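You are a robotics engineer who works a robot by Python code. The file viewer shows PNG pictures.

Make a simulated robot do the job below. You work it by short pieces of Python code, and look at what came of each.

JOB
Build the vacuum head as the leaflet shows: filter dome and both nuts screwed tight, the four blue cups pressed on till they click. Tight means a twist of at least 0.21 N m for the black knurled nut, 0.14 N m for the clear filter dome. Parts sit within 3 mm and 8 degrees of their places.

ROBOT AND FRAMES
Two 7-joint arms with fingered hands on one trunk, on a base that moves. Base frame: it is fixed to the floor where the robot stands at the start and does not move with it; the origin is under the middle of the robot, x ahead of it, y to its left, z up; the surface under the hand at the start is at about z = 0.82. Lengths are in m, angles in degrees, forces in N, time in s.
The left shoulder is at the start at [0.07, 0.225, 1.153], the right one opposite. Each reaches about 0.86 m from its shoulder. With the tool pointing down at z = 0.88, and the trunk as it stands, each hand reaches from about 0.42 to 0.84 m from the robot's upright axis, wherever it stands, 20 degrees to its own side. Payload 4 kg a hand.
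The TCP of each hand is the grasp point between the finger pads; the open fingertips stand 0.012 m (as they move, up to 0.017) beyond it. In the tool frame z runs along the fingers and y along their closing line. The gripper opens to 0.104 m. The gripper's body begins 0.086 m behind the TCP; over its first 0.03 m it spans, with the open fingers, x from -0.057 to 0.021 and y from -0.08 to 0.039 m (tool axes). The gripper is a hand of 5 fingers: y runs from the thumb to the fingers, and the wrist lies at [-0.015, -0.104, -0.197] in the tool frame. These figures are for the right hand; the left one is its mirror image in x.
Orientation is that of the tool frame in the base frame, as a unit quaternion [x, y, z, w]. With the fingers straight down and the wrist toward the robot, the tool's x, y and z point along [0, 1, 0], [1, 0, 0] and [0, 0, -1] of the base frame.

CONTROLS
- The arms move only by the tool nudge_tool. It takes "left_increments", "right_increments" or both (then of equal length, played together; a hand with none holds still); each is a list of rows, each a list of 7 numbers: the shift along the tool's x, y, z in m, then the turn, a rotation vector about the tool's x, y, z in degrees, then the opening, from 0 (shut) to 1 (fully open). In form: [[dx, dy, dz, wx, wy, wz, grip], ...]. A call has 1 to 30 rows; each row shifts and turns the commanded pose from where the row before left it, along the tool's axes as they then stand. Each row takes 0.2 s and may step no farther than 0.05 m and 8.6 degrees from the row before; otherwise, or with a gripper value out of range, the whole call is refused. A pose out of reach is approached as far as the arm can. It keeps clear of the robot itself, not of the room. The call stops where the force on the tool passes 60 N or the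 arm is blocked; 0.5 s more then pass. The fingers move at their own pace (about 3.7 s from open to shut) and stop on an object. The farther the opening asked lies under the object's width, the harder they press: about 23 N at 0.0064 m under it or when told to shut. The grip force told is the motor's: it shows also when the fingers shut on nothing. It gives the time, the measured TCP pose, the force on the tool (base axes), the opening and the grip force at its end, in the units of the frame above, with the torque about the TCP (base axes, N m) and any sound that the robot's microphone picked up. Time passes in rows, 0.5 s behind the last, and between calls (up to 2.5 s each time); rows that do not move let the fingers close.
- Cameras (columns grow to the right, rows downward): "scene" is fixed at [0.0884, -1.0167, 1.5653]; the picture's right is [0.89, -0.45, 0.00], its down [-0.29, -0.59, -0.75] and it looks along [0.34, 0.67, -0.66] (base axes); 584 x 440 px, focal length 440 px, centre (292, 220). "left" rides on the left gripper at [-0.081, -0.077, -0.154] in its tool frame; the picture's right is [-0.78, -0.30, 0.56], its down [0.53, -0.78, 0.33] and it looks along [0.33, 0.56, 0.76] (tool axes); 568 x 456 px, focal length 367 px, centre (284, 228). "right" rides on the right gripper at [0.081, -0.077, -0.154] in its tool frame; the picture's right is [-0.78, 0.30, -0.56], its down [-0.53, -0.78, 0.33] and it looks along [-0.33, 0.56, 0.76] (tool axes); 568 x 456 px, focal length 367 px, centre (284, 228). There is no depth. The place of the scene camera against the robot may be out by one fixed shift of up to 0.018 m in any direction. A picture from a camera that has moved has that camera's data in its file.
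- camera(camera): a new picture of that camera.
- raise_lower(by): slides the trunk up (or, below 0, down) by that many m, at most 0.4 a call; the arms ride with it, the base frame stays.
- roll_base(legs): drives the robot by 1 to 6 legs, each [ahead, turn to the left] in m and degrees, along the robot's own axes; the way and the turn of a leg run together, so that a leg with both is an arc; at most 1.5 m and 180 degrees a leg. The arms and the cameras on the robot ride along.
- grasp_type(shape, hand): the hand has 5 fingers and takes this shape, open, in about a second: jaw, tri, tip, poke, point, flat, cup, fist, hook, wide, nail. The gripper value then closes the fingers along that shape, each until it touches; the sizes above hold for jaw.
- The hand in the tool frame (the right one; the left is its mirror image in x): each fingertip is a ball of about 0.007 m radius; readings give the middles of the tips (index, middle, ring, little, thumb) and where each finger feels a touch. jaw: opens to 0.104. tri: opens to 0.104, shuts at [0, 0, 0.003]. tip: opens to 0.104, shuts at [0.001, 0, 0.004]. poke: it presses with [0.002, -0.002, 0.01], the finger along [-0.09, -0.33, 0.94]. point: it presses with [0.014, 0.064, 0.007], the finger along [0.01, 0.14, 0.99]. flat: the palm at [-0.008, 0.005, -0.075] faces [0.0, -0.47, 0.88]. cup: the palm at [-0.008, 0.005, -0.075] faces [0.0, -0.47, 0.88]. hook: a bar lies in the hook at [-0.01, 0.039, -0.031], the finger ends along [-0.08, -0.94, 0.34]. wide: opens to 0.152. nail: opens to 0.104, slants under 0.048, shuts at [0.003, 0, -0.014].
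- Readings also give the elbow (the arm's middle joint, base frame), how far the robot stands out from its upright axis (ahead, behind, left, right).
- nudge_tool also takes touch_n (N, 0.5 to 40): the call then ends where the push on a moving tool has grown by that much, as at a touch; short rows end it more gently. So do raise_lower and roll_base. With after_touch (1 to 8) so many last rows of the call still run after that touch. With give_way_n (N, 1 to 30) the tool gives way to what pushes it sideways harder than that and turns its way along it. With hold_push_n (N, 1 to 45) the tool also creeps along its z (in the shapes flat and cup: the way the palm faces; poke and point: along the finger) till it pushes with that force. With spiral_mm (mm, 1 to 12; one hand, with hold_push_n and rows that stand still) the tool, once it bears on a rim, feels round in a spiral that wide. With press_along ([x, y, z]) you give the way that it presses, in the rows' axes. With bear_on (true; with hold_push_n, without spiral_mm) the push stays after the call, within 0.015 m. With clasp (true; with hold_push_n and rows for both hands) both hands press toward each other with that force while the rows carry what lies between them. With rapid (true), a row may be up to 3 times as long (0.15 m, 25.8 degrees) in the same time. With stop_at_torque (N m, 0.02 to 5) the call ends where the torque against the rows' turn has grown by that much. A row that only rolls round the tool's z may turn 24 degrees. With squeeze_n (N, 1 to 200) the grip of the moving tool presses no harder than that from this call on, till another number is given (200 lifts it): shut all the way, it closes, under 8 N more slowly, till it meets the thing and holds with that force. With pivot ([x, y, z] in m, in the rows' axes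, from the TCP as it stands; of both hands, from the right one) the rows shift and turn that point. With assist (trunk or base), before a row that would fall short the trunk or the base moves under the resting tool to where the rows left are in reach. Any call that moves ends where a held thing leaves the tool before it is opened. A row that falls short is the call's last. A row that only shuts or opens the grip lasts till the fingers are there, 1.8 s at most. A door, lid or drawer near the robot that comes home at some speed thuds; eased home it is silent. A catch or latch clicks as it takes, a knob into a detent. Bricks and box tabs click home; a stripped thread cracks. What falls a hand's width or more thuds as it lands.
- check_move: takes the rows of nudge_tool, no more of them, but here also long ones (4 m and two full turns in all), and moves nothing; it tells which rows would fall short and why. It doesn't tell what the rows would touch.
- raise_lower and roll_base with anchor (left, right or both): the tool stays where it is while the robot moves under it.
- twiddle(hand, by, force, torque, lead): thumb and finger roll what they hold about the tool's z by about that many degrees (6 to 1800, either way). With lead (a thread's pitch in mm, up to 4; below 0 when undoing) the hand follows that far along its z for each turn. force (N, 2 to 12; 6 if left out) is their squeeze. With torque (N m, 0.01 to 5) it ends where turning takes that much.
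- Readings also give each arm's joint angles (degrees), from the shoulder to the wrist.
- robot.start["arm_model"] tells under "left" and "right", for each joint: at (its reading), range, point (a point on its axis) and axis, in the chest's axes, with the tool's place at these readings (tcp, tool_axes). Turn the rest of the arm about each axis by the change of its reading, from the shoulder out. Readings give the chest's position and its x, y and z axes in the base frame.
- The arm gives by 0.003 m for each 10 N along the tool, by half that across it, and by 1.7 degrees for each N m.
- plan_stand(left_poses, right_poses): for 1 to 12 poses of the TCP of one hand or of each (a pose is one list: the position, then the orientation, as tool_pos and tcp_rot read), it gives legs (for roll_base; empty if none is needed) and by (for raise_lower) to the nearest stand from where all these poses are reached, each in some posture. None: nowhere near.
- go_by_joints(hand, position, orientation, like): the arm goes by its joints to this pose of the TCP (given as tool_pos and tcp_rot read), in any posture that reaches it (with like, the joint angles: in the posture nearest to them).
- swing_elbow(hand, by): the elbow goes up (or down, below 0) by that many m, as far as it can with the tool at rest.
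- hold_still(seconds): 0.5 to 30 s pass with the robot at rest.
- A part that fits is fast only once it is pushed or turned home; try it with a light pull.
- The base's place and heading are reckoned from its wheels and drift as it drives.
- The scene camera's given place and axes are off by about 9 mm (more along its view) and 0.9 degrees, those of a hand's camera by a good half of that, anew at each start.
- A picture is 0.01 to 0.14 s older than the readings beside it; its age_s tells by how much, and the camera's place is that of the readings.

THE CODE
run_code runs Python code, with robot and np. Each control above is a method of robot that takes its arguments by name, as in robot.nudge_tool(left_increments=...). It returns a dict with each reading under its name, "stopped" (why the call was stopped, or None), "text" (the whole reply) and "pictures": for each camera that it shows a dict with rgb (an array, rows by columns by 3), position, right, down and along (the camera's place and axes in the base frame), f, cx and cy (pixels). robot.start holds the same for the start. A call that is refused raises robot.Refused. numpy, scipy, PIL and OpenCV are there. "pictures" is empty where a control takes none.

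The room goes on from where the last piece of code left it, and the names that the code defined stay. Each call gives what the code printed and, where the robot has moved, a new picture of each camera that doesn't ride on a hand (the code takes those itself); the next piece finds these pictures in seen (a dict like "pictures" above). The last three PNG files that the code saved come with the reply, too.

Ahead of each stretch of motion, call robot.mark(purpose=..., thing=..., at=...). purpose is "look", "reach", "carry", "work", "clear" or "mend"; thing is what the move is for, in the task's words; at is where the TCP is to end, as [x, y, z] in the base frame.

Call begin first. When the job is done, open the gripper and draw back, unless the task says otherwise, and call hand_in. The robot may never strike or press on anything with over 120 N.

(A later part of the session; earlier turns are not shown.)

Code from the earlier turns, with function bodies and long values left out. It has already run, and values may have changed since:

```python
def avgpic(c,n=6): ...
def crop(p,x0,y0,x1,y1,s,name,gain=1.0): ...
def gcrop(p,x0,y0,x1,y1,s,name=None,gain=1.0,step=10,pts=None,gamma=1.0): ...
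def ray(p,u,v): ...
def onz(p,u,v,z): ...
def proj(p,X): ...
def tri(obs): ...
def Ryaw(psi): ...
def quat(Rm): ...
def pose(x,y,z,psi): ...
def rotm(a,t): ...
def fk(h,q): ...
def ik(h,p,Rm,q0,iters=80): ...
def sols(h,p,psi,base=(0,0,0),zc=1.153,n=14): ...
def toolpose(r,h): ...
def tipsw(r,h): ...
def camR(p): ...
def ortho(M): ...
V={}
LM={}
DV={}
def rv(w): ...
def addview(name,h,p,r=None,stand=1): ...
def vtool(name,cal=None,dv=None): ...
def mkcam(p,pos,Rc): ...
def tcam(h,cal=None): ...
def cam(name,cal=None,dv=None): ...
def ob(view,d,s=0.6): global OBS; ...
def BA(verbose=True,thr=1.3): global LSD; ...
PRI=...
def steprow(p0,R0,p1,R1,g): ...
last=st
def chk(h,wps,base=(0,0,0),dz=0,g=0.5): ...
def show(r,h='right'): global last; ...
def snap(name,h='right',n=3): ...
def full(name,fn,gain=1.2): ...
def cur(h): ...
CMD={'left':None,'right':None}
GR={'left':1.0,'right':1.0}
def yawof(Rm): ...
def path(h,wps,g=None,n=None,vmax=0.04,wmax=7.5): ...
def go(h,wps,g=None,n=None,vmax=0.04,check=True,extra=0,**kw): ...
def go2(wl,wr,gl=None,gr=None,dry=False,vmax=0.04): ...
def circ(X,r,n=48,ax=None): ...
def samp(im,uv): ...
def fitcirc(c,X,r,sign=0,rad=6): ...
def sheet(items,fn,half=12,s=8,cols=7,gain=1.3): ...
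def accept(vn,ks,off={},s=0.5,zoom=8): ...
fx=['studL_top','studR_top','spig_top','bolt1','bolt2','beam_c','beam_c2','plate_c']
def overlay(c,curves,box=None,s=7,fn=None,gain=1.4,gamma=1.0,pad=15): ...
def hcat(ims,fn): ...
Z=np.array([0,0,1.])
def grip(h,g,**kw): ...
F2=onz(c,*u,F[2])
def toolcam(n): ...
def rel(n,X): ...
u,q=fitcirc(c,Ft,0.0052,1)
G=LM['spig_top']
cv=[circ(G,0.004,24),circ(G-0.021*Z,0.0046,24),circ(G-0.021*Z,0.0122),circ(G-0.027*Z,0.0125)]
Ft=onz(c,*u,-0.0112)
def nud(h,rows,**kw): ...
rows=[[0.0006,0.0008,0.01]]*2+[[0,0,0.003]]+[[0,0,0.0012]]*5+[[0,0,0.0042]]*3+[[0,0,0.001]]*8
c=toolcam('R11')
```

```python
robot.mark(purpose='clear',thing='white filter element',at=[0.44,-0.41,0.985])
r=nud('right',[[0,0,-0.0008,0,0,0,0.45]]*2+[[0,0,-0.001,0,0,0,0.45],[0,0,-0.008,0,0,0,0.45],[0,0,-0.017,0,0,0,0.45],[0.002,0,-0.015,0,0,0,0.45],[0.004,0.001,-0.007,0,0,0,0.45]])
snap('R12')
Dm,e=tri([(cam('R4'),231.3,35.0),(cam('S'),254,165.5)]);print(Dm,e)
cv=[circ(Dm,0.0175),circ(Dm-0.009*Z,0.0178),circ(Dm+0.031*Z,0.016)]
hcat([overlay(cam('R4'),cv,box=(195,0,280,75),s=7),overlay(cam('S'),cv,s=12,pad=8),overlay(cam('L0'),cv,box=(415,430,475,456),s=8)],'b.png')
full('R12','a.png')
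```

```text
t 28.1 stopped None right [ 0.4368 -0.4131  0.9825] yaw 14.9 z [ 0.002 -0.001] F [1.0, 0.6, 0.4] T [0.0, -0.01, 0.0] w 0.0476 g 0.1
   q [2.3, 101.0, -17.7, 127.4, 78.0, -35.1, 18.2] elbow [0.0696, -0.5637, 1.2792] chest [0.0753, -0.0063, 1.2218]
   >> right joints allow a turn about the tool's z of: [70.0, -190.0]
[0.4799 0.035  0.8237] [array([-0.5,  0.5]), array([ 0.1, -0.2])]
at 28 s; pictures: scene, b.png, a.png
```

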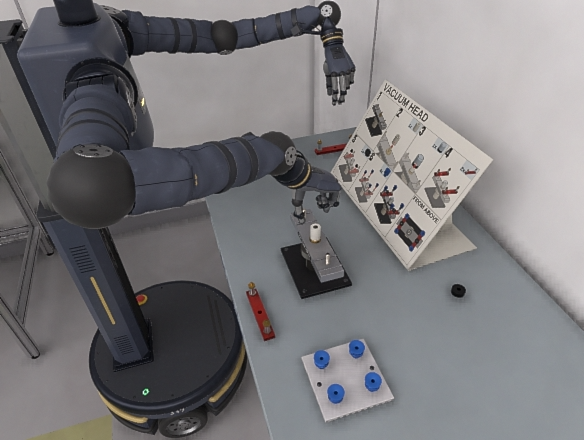

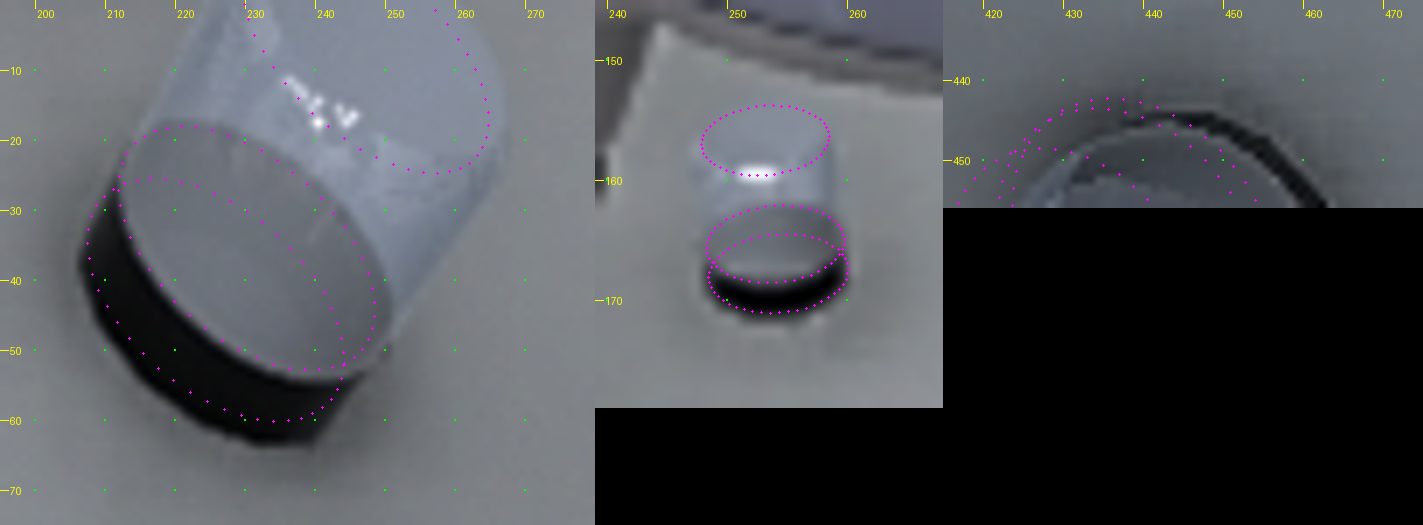

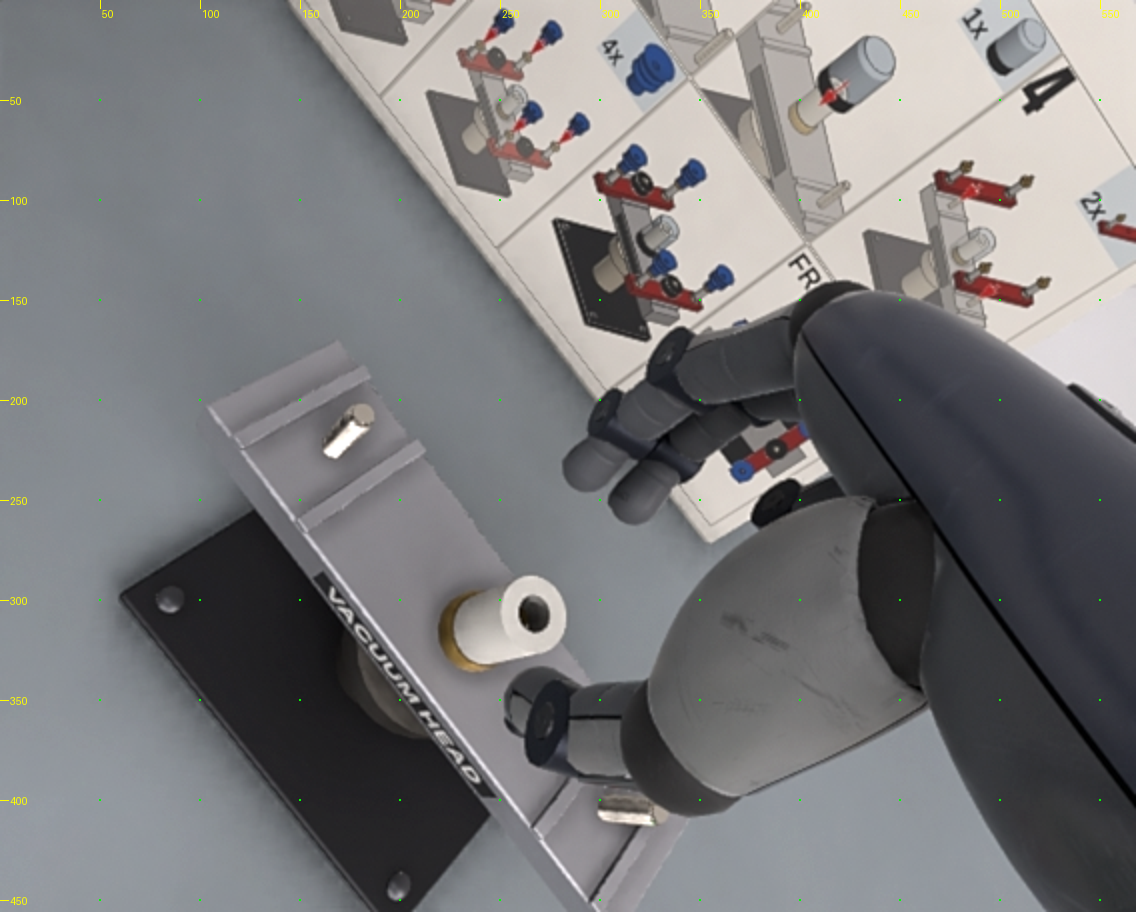

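```python
Dm=onz(cam('R4'),231.3,35.5,0.831);print(Dm)
robot.mark(purpose='reach',thing='clear filter dome',at=[float(Dm[0]),float(Dm[1]),0.85])
r=robot.grasp_type(shape='tip',hand='right');show(r);print(r['right_fingertips']);GR['right']=1.0
go('right',[(.45,-.28,.985,32),(.468,-.07,.945,47),(Dm[0],Dm[1],0.90,50)],g=0.58)
print(last['right_fingertips'])
snap('R13');full('R13','a.png')
```

```text
[0.4753 0.0268 0.831 ]
t 29.0 stopped None right [ 0.4368 -0.4135  0.9828] yaw 14.9 z [ 0.002 -0.001] F [-0.8, -0.6, 0.1] T [-0.01, -0.01, 0.01] w 0.093 g 0.2
   q [2.3, 101.1, -17.8, 127.4, 78.2, -35.1, 18.0] elbow [0.0628, -0.563, 1.2818] chest [0.0753, -0.0063, 1.2218]
[[-0.0004, 0.0576, 0.0018], [-0.0091, -0.0039, -0.044], [-0.0248, -0.0073, -0.0548], [-0.0369, -0.0079, -0.062], [-0.0002, -0.0597, 0.0022]]
t 32.5 stopped None right [0.4751 0.0288 0.9006] yaw 49.9 z [-0.004 -0.001] F [0.5, 0.6, 0.1] T [-0.01, -0.01, 0.03] w 0.0605 g 0.0
   q [38.7, 10.9, -63.3, 113.9, 32.9, -81.4, 17.5] elbow [0.3063, -0.3224, 0.9737] chest [0.0753, -0.0061, 1.2221]
   >> right joints allow a turn about the tool's z of: [60.0, -200.0]
[[-0.0001, 0.0369, 0.0029], [-0.0091, -0.0043, -0.0468], [-0.0248, -0.0073, -0.0548], [-0.0363, -0.0085, -0.062], [0.0001, -0.0372, 0.0033]]
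at 33 s; pictures: scene, a.png
```

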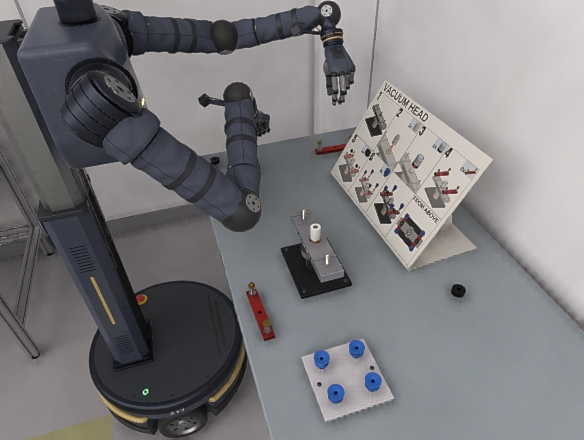

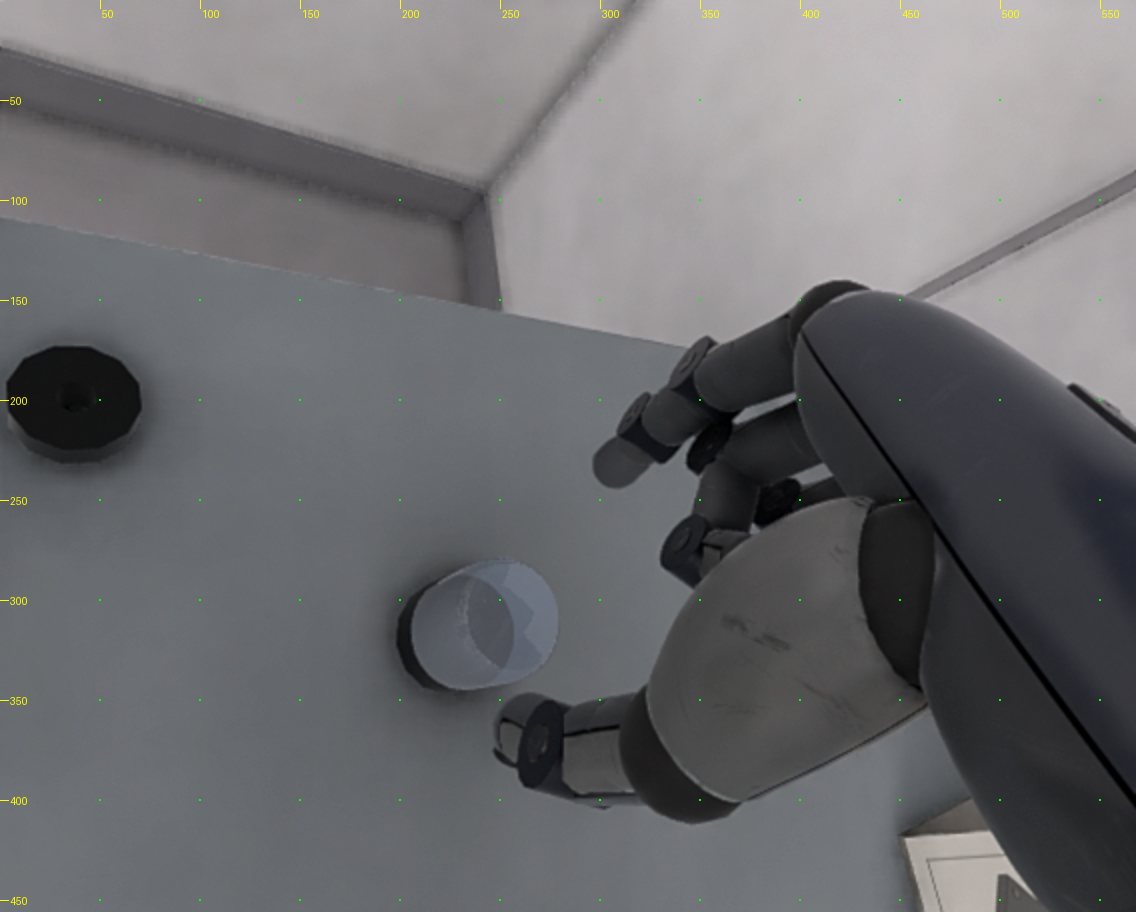

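```python
c=cam('R13')
gcrop(c,190,270,290,355,10,'a.png',gain=1.7)
gcrop(c,0,165,80,240,10,'b.png',gain=1.7,gamma=0.55)
```

```text
at 33 s; pictures: a.png, b.png
```

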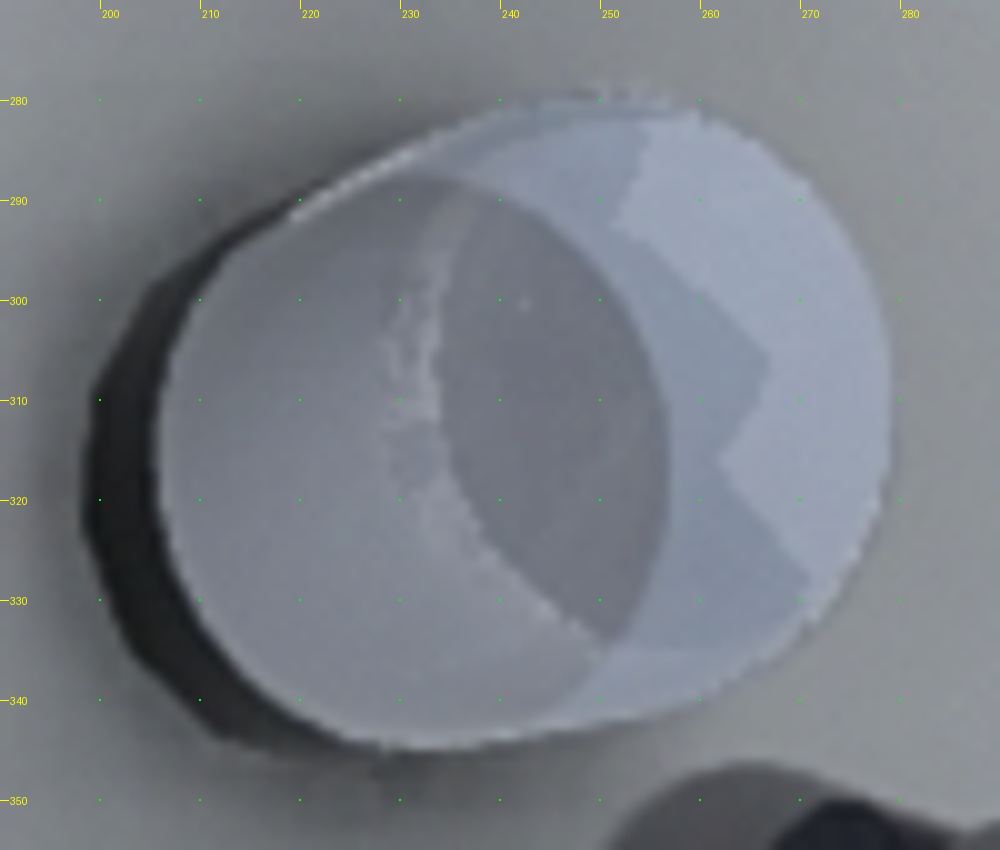

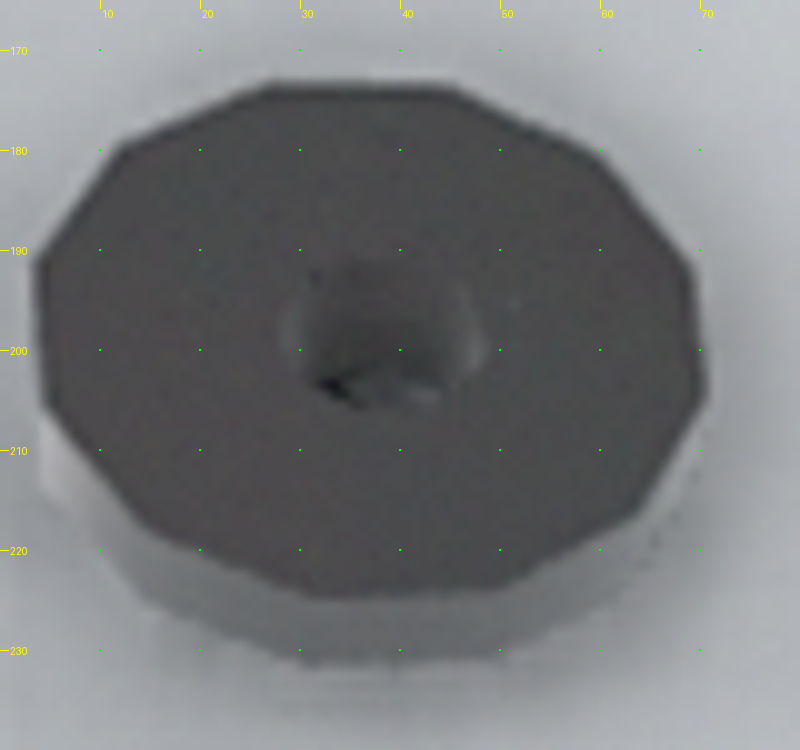

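```python
c=cam('R13');X=onz(c,231,316,0.831)
u13,_=fitcirc(c,X,0.018,0,3);u4,_=fitcirc(cam('R4'),X,0.018,0,4);print(u13,u4)
Dm,e=tri([(c,*u13),(cam('R4'),*u4)]);print(Dm,e,rel('R13',Dm))
def domecv(Dm,ax=None,sg=1): 
    a=Z*sg if ax is None else ax[:,2]*sg
    return [circ(Dm,0.018,ax=ax),circ(Dm-0.010*a,0.0187,ax=ax),circ(Dm+0.032*a,0.0162,ax=ax)]
cv=domecv(Dm)
hcat([overlay(cam('R4'),cv,box=(195,0,280,75),s=7),overlay(c,cv,s=8,pad=8)],'a.png')
print('nutL',tri([(c,37.7,198.5),(cam('S'),215,159)]),onz(c,37.7,198.5,0.834))
print(CMD['right'][0],V['R13']['t'])
```

```text
[232.4 315.9] [232.1847  35.8219]
[0.4743 0.0246 0.8327] [array([ 0.8, -0.1]), array([-0.6, -0. ])] [-0.0025 -0.0029  0.0684]
nutL (array([0.3808, 0.1082, 0.8362]), [array([2. , 0.4]), array([-0.3,  0. ])]) [0.3801 0.1093 0.834 ]
[0.4753 0.0268 0.9   ] [0.4747 0.0285 0.9012]
at 33 s; pictures: a.png
```

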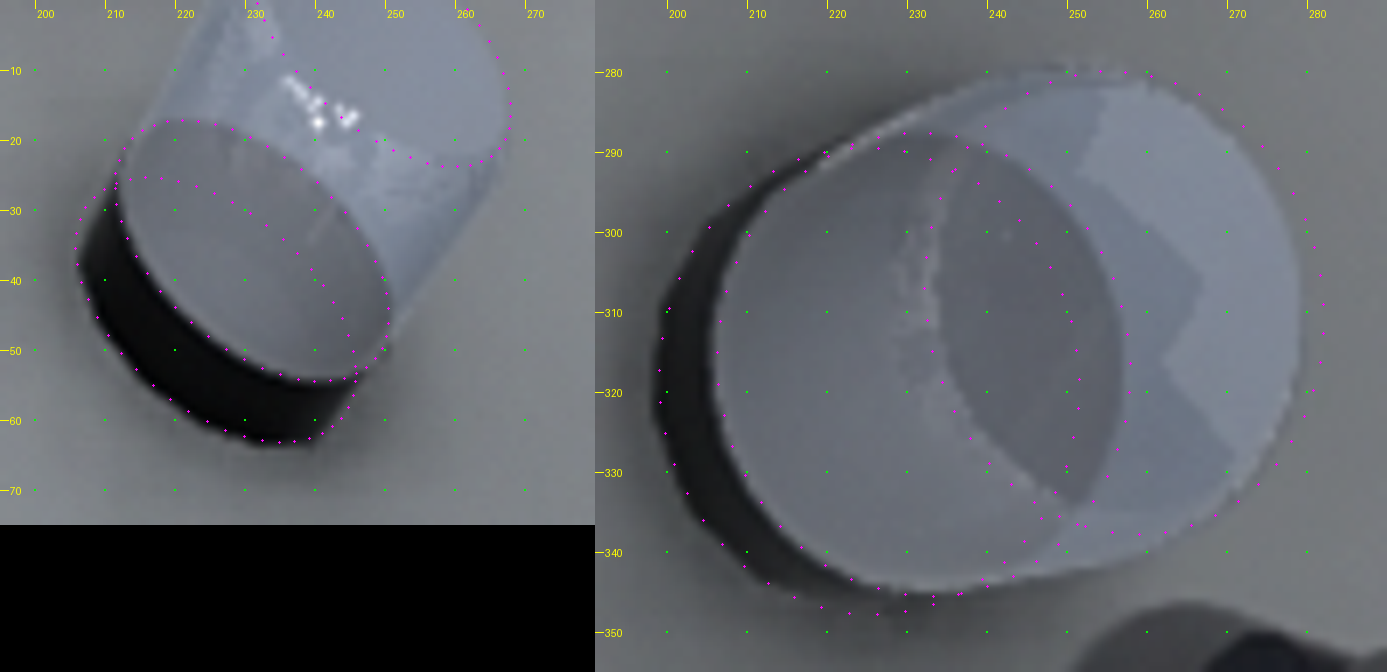

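```python
Dm=onz(c,231.3,316,0.831);d=rel('R13',Dm+0.020*Z);print(Dm,d)
def ease(d,ws=(0.12,0.25,0.3,0.22,0.11)): return [list(np.array(d)*w) for w in ws]
r=nud('right',[w+[0,0,0,0.52] for w in ease(d)])
snap('R14');c=cam('R14');u,_=fitcirc(c,Dm,0.018,0,4);print(u,rel('R14',Dm),rel('R14',onz(c,*u,0.831)))
def domecv(Dm,ax=None,sg=1): 
    a=Z*sg if ax is None else ax[:,2]*sg
    return [circ(Dm,0.018,ax=ax),circ(Dm-0.010*a,0.0183,ax=ax),circ(Dm+0.031*a,0.016,ax=ax)]
overlay(c,domecv(Dm),box=(220,205,365,385),s=6,fn='a.png',gain=1.7)
```

```text
[0.4739 0.0248 0.831 ] [-0.002  -0.0031  0.0502]
t 34.0 stopped None right [0.4754 0.0239 0.8524] yaw 49.9 z [-0.004  0.001] F [0.1, 0.4, -0.4] T [-0.03, 0.0, 0.02] w 0.0543 g 0.0
   q [34.5, 13.3, -65.5, 110.2, 29.7, -73.8, 15.1] elbow [0.2841, -0.3308, 0.9592] chest [0.0753, -0.0062, 1.222]
   >> right joints allow a turn about the tool's z of: [60.0, -200.0]
[271.4105 293.529 ] [0.0014 0.0009 0.0214] [0.0002 0.0018 0.0214]
at 34 s; pictures: scene, a.png
```

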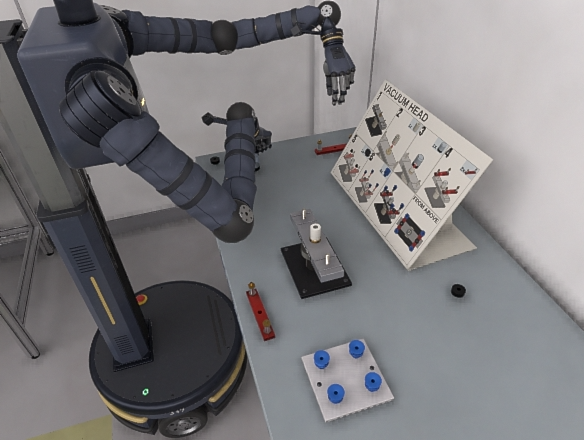

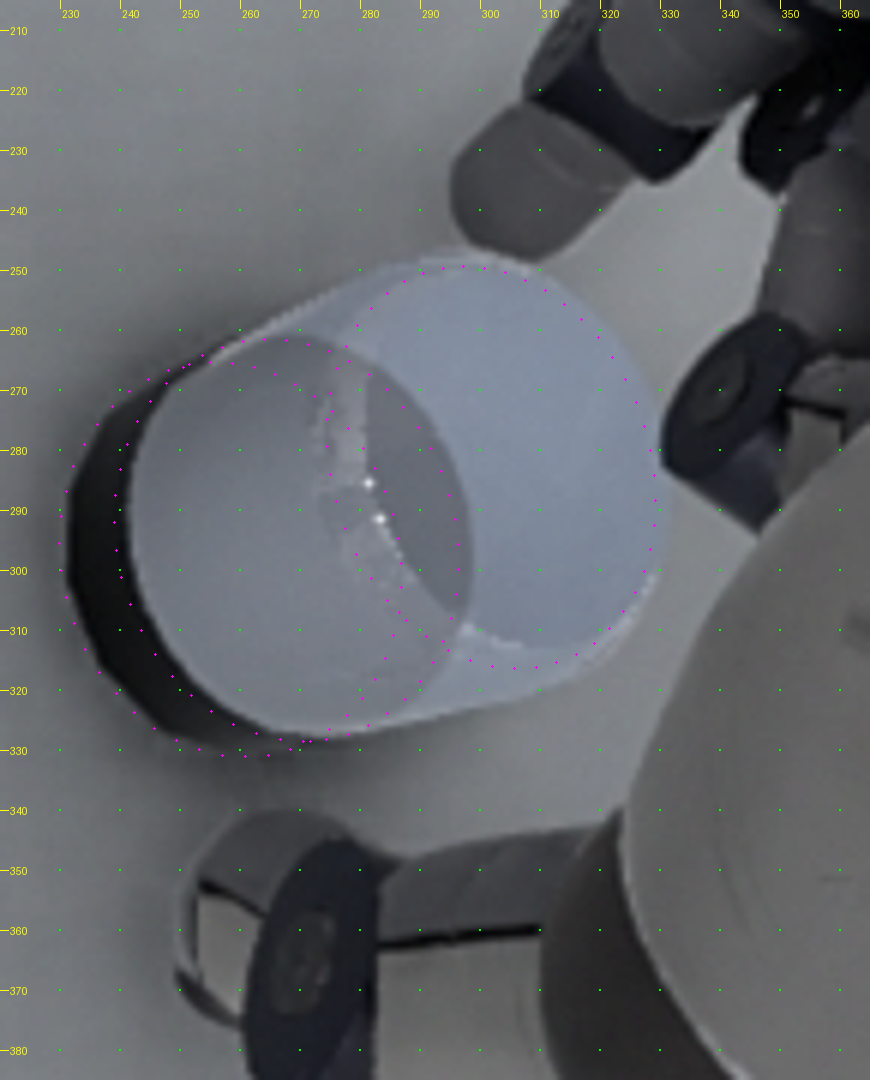

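```python
grip('right',0.25,squeeze_n=11)
snap('R15');c=toolcam('R15');u,_=fitcirc(c,[0,0,0.0208],0.0178,0,4);Dt=onz(c,*u,0.0208);print(u,Dt,V['R15']['t'])
overlay(c,domecv(Dt,sg=-1),box=(220,225,345,365),s=7,fn='a.png',gain=1.7)
```

```text
t 35.1 stopped None right [0.4753 0.0242 0.8525] yaw 50.0 z [-0.004  0.001] F [0.3, -0.3, -0.2] T [0.0, 0.03, 0.03] w 0.0308 g 11.2
   q [34.5, 13.3, -65.5, 110.2, 29.7, -73.8, 15.1] elbow [0.2841, -0.3308, 0.9592] chest [0.0753, -0.0061, 1.222]
   >> left_mean force: [-0.1, -0.06, 0.05]
   >> right_mean force: [0.06, 0.02, 0.23]
   >> right_touch: [[0.0011, 0.0164, 0.0041], -, -, -, [-0.0018, -0.0176, 0.003]]
   >> right joints allow a turn about the tool's z of: [60.0, -200.0]
   tips [[-0.0006, 0.0214, 0.004], [-0.0096, -0.0035, -0.0514], [-0.0249, -0.007, -0.0591], [-0.0364, -0.0064, -0.0659], [-0.0003, -0.0239, 0.003]]
[271.1551 295.9124] [0.0001 0.0003 0.0208] [0.4744 0.0236 0.8525]
at 35 s; pictures: scene, a.png
```

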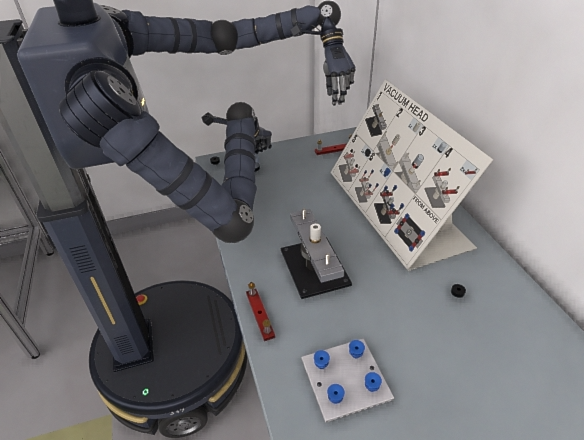

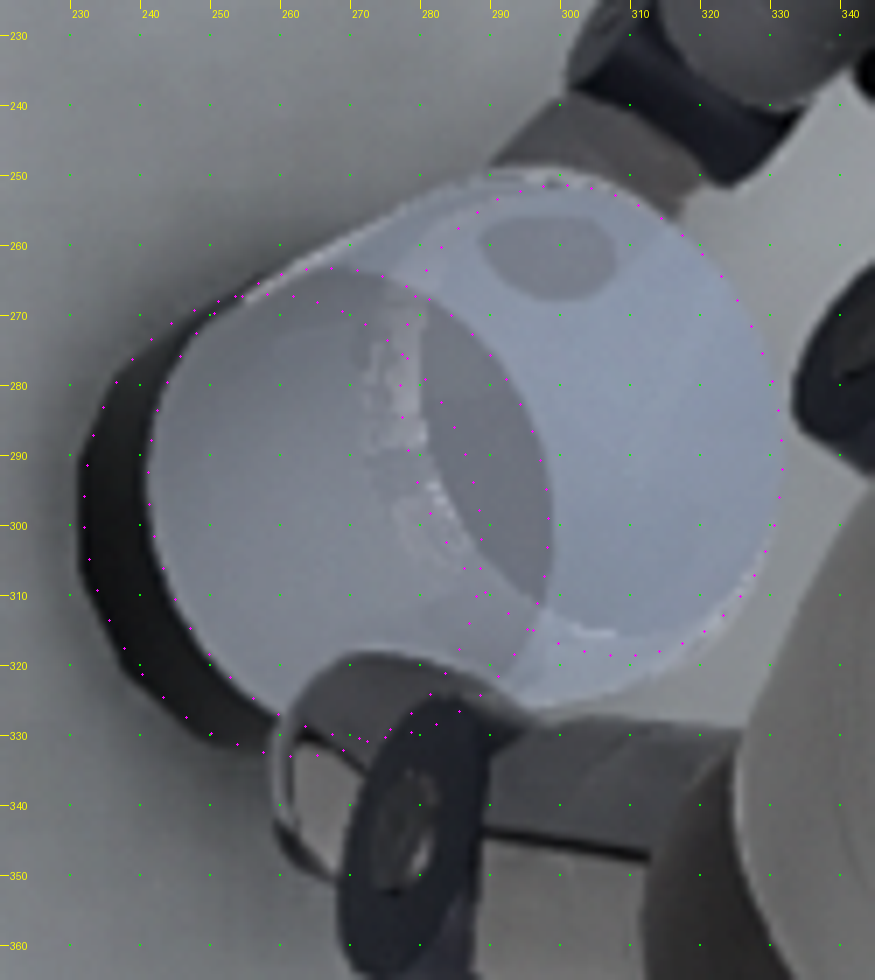

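```python
G=LM['spig_top']
robot.mark(purpose='carry',thing='clear filter dome',at=[float(G[0]),float(G[1]),0.946])
go('right',[(.474,.015,.895,50),(.465,-.13,.975,47),(.45,-.3,1.0,42),(G[0],G[1],0.993,38)])
snap('R16');full('R16','a.png')
sheet({'R12':fx,'R16':fx},'b.png',half=14,cols=6)
c=toolcam('R16');u,_=fitcirc(c,[0,0,0.0208],0.0178,0,4);print(u,onz(c,*u,0.0208))
overlay(c,domecv(Dt,sg=-1),box=(200,225,345,365),s=6,fn='c.png',gain=1.5)
print(CMD['right'][0],V['R16']['t'])
```

```text
t 38.8 stopped None right [ 0.4395 -0.4191  0.9946] yaw 38.0 z [-0.004 -0.003] F [-0.1, 0.7, 0.5] T [-0.04, 0.02, 0.01] w 0.0309 g 10.7
   q [-3.4, 79.3, 4.9, 117.4, 95.8, -62.3, -24.7] elbow [0.0663, -0.5598, 1.1614] chest [0.0752, -0.0062, 1.2222]
   >> right_touch: [[0.0011, 0.017, 0.0038], -, -, -, [-0.0013, -0.0179, 0.0035]]
   >> right joints allow a turn about the tool's z of: [50.0, -170.0]
[271.4551 295.5124] [0.     0.0006 0.0208]
[ 0.4387 -0.4199  0.993 ] [ 0.4391 -0.4201  0.9948]
at 39 s; pictures: scene, a.png, b.png, c.png
```

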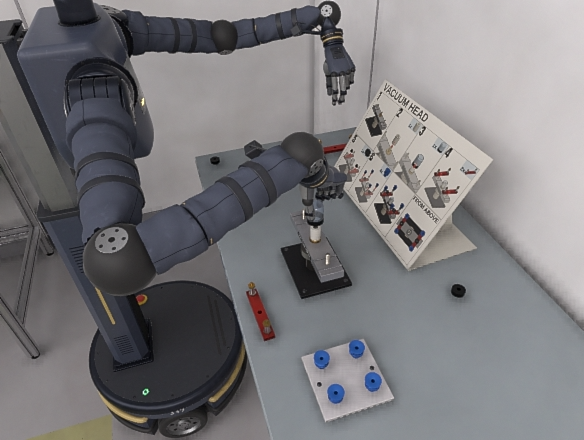

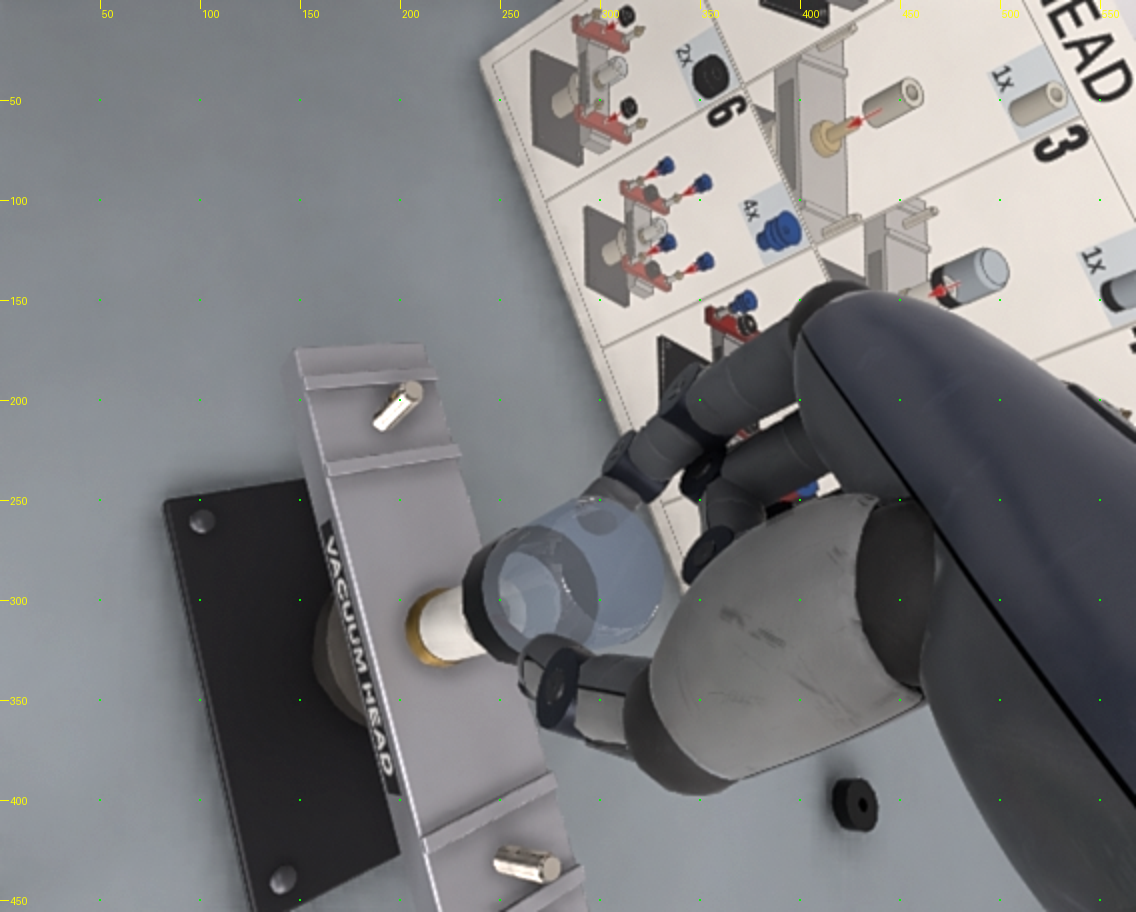

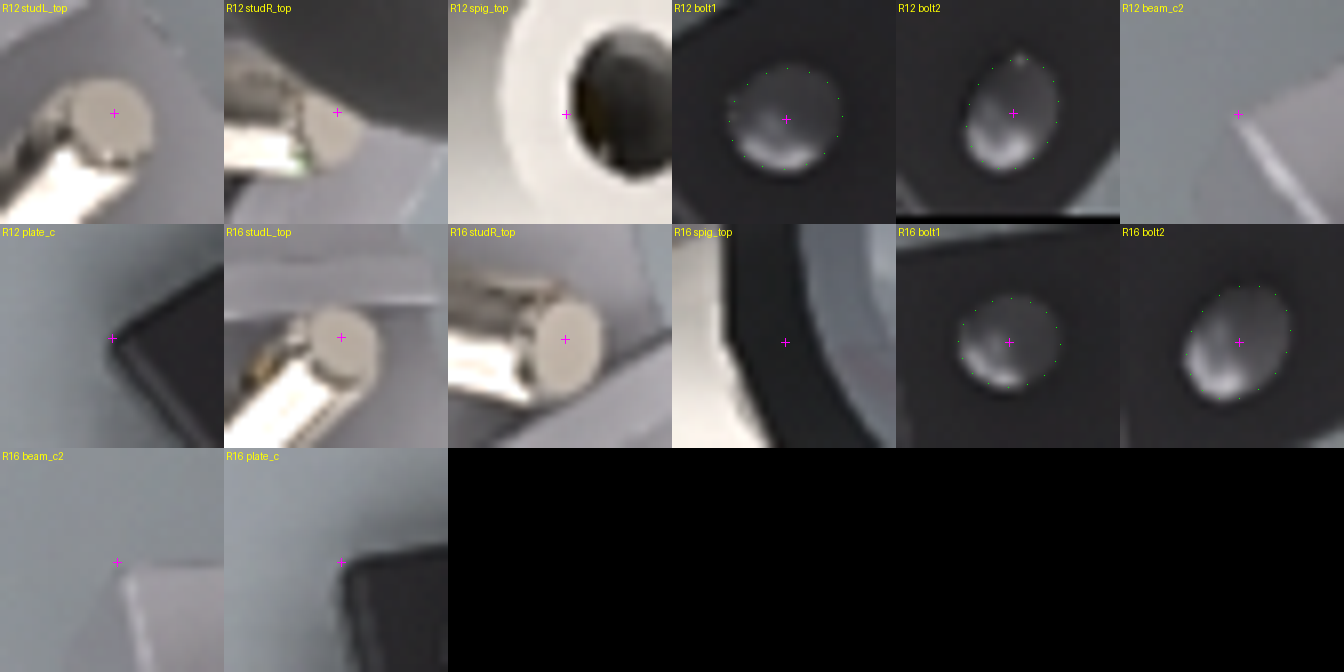

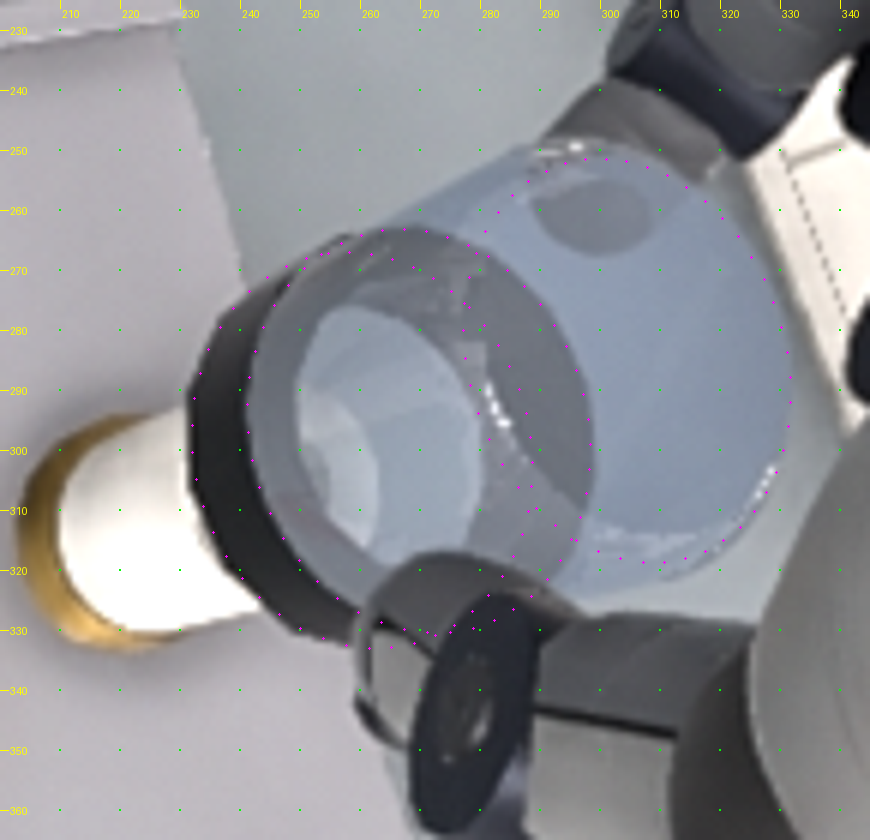

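```python
accept('R12',['bolt1','bolt2'],{'studL_top':(-3,7),'beam_c2':(2,2),'plate_c':(3,5)})
accept('R16',['bolt1','bolt2'],{'studL_top':(2,6),'studR_top':(1,7),'beam_c2':(8,7),'plate_c':(8,0)})
u,_=fitcirc(cam('R12'),LM['spig_top']+0.01*Z,0.0052,1);print('filter on',onz(cam('R12'),*u,0.947))
ob('R16',{'nutR':(431.3,402.2)},0.8)
BA(['nutR','spig_top','studL_top','studR_top','beam_c2'])
G=LM['spig_top']
print(rel('R16',G+0.01*Z),rel('R16',G-0.02*Z),DV['R16']*1000)
print('filter on',onz(cam('R12'),*u,0.947))
```

```text
filter on [ 0.4381 -0.4202  0.947 ]
cost 90.1 n 215
scene [  3.2 -12.1   7.8  15.2  20.5  -5.6] +- [2.2 2.4 2.8 2.5 2.7 1.8]
right [-0.4  0.3  8.  12.6 -1.3  1. ] +- [0.5 0.4 0.5 1.5 1.5 1.5]
left [0.3 3.8 0.6 4.5 2.  0.5] +- [0.8 0.6 0.8 1.5 1.8 2.1]
stand0 [-0.3  0.   4.6] +- [0.6 0.8 1.3]
nutR [ 0.6727 -0.6334  0.8354] [1.6 1.1 1.6]
spig_top [ 0.4388 -0.42    0.9371] [0.5 0.3 0.9]
studL_top [ 0.4508 -0.3461  0.937 ] [0.5 0.3 0.8]
studR_top [ 0.4267 -0.4943  0.937 ] [0.5 0.5 0.8]
beam_c2 [ 0.4313 -0.3135  0.9097] [0.6 0.4 1.2]
[-0.0002 -0.0001  0.0477] [-0.0002  0.      0.0777] [-0.1202  0.304   0.0172  0.2233  0.3988  0.5727]
filter on [ 0.4384 -0.4202  0.947 ]
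at 39 s; pictures: none, as the robot has not moved
```

```python
rows=[[-0.0001,0,0.0043]]*3+[[0,0,0.0015]]*5+[[0,0,0.0046]]*5+[[0,0,0.001]]*13
r=nud('right',rows,touch_n=2.5)
snap('R17');c=toolcam('R17');print(V['R17']['t'],rel('R17',G))
overlay(c,domecv(Dt,sg=-1),box=(200,225,345,365),s=6,fn='c.png',gain=1.5)
```

```text
t 43.5 stopped stopped in row 21 (right hand): the force on the tool changed by as much as was asked; the commanded pose now lies on the row's line, as far along as the tool got right [ 0.4391 -0.4211  0.9475] yaw 38.0 z [-0.005 -0.002] F [1.2, -0.1, 0.9] T [-0.04, -0.01, -0.01] w 0.0308 g 11.0
   q [-4.8, 75.3, 0.1, 115.6, 90.9, -58.7, -27.5] elbow [0.0662, -0.5592, 1.1361] chest [0.0752, -0.0063, 1.2222]
   >> right_touch: [[0.0014, 0.0169, 0.0037], -, -, -, [0.0002, -0.0184, 0.0034]]
   >> right joints allow a turn about the tool's z of: [100.0, -170.0]
   >> stopped in row 21 (right hand): the force on the tool changed by as much as was asked; the commanded pose now lies on the row's line, as far along as the tool got
[ 0.4391 -0.4211  0.9472] [0.001  0.0005 0.0101]
at 43 s; pictures: scene, c.png
```

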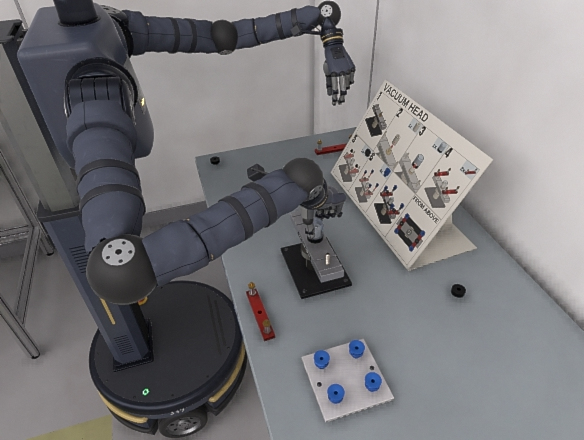

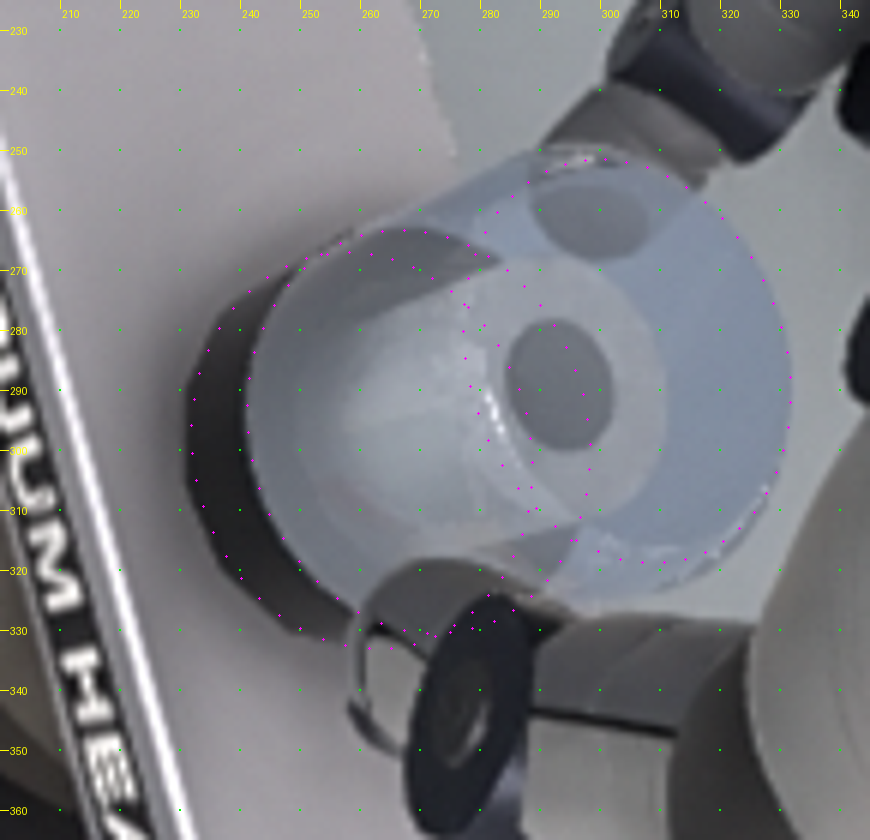

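```python
robot.mark(purpose='work',thing='clear filter dome',at=[float(G[0]),float(G[1]),0.942])
r=robot.twiddle(hand='right',by=360,force=8,torque=0.2,lead=2.0);show(r);CMD['right']=None
snap('R18');c=toolcam('R18');print(V['R18']['t'],rel('R18',G))
u,_=fitcirc(c,[0,0,0.0208],0.0178,0,4);print(u)
overlay(c,domecv(Dt,sg=-1),box=(200,225,345,365),s=6,fn='c.png',gain=1.5)
```

```text
t 62.0 stopped None right [ 0.4394 -0.419   0.9435] yaw 38.0 z [-0.005 -0.002] F [0.7, 0.5, 0.9] T [0.0, 0.01, 0.01] w 0.0362 g 0.0
   q [-5.0, 75.2, 0.0, 115.7, 90.7, -58.5, -27.5] elbow [0.0625, -0.5565, 1.1396] chest [0.0753, -0.0064, 1.2222]
   >> fingers rolled: 357.0
   >> strokes: 9
[ 0.4389 -0.4193  0.9439] [-0.0006 -0.0005  0.0068]
[271.2302 296.4919]
at 62 s; pictures: scene, c.png
```

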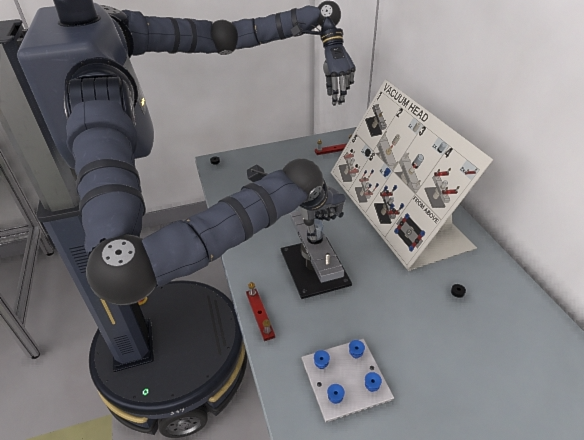

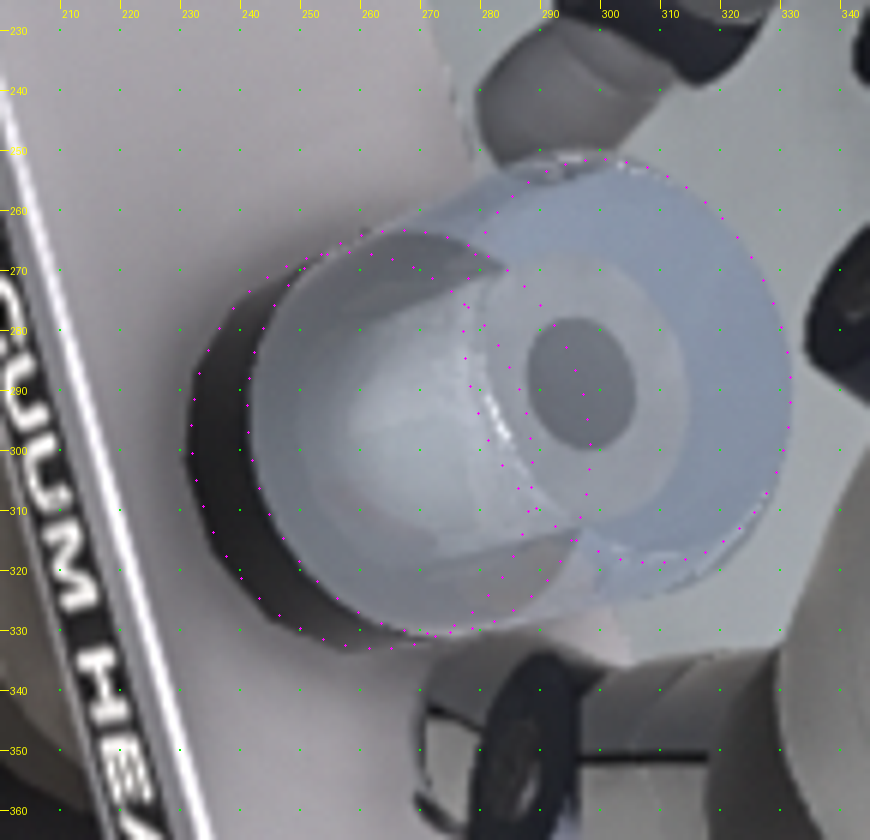

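```python
r=robot.twiddle(hand='right',by=720,force=8,torque=0.2,lead=2.0);show(r);CMD['right']=None
snap('R19');c=toolcam('R19');print(V['R19']['t'],rel('R19',G))
u,_=fitcirc(c,[0,0,0.0208],0.0178,0,4);print(u)
overlay(c,domecv(Dt,sg=-1),box=(200,225,345,365),s=6,fn='c.png',gain=1.5)
```

```text
t 96.8 stopped the twist at the wrist rose to the torque asked for right [ 0.4391 -0.4201  0.9409] yaw -4.0 z [0. 0.] F [-0.5, -0.5, 0.6] T [0.02, -0.01, -0.01] w 0.0428 g 0.2
   q [-12.9, 70.7, 5.1, 129.9, 50.7, -63.8, 33.7] elbow [0.0467, -0.5495, 1.1165] chest [0.0753, -0.0063, 1.2222]
   >> left_mean force: [-0.09, -0.03, -0.11]
   >> right_mean force: [0.15, 0.26, 0.46]
   >> fingers rolled: 369.0
   >> strokes: 11
[ 0.439  -0.4201  0.9412] [ 0.     -0.0002  0.0041]
[271.3302 296.0919]
at 97 s; pictures: scene, c.png
```

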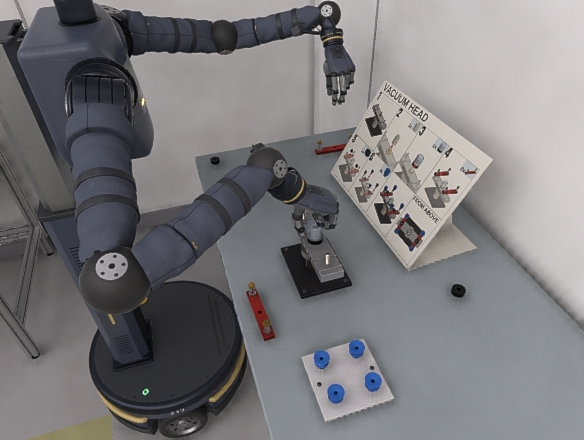

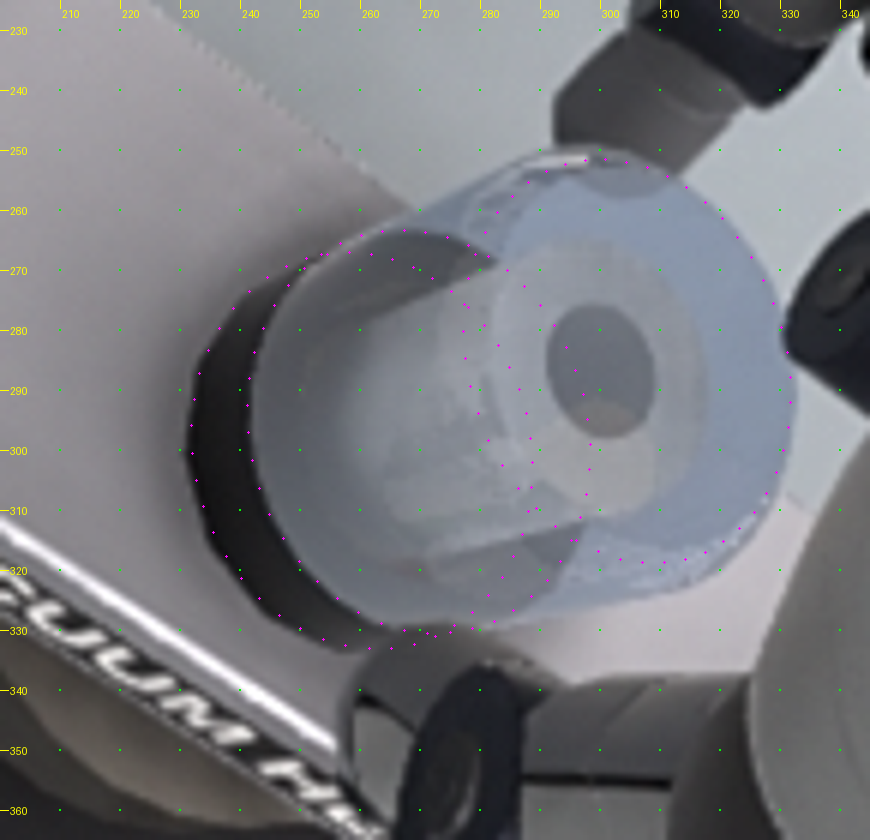

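```python
B=LM['barR_hole']
robot.mark(purpose='clear',thing='clear filter dome',at=[0.435,-0.422,0.98])
r=nud('right',[[0,0,-0.002,0,0,0,0.6],[0,0,-0.008,0,0,0,0.6],[0,0,-0.014,0,0,0,0.6],[0,-0.001,-0.011,0,0,0,0.6],[-0.001,-0.003,-0.004,0,0,0,0.6]])
snap('R20')
robot.mark(purpose='reach',thing='near red bar',at=[float(B[0]),float(B[1]),0.833])
r=robot.grasp_type(shape='tri',hand='right');show(r);GR['right']=1.0
go('right',[(.35,-.455,.975,-5.5),(.285,-.48,.935,-6.6),(B[0],B[1],0.885,-6.8)],g=0.42)
snap('R21');full('R21','a.png');full('R20','b.png')
```

```text
t 98.2 stopped None right [ 0.4353 -0.4197  0.98  ] yaw -4.0 z [0.001 0.001] F [0.6, -1.6, -0.5] T [0.03, 0.03, 0.0] w 0.0609 g 0.1
   q [-13.4, 73.2, 12.5, 132.2, 57.1, -68.1, 33.6] elbow [0.0474, -0.549, 1.1309] chest [0.0751, -0.0063, 1.2222]
   >> right joints allow a turn about the tool's z of: [60.0, -210.0]
t 99.1 stopped None right [ 0.4356 -0.4198  0.9796] yaw -4.0 z [0. 0.] F [-1.4, -1.3, 0.4] T [-0.04, 0.03, 0.03] w 0.0952 g 0.1
   q [-13.3, 73.3, 12.3, 132.1, 57.1, -68.1, 33.6] elbow [0.0474, -0.549, 1.1309] chest [0.0753, -0.0063, 1.2222]
t 101.6 stopped None right [ 0.2727 -0.4856  0.884 ] yaw -6.6 z [-0.004 -0.001] F [0.2, 0.3, -0.9] T [0.0, -0.02, 0.04] w 0.0437 g 0.0
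   q [-48.1, 30.4, 47.8, 133.1, 59.4, -66.1, -11.0] elbow [-0.1194, -0.3843, 1.0262] chest [0.0752, -0.0061, 1.2222]
   >> right joints allow a turn about the tool's z of: [120.0, -220.0]
at 102 s; pictures: scene, a.png, b.png
```

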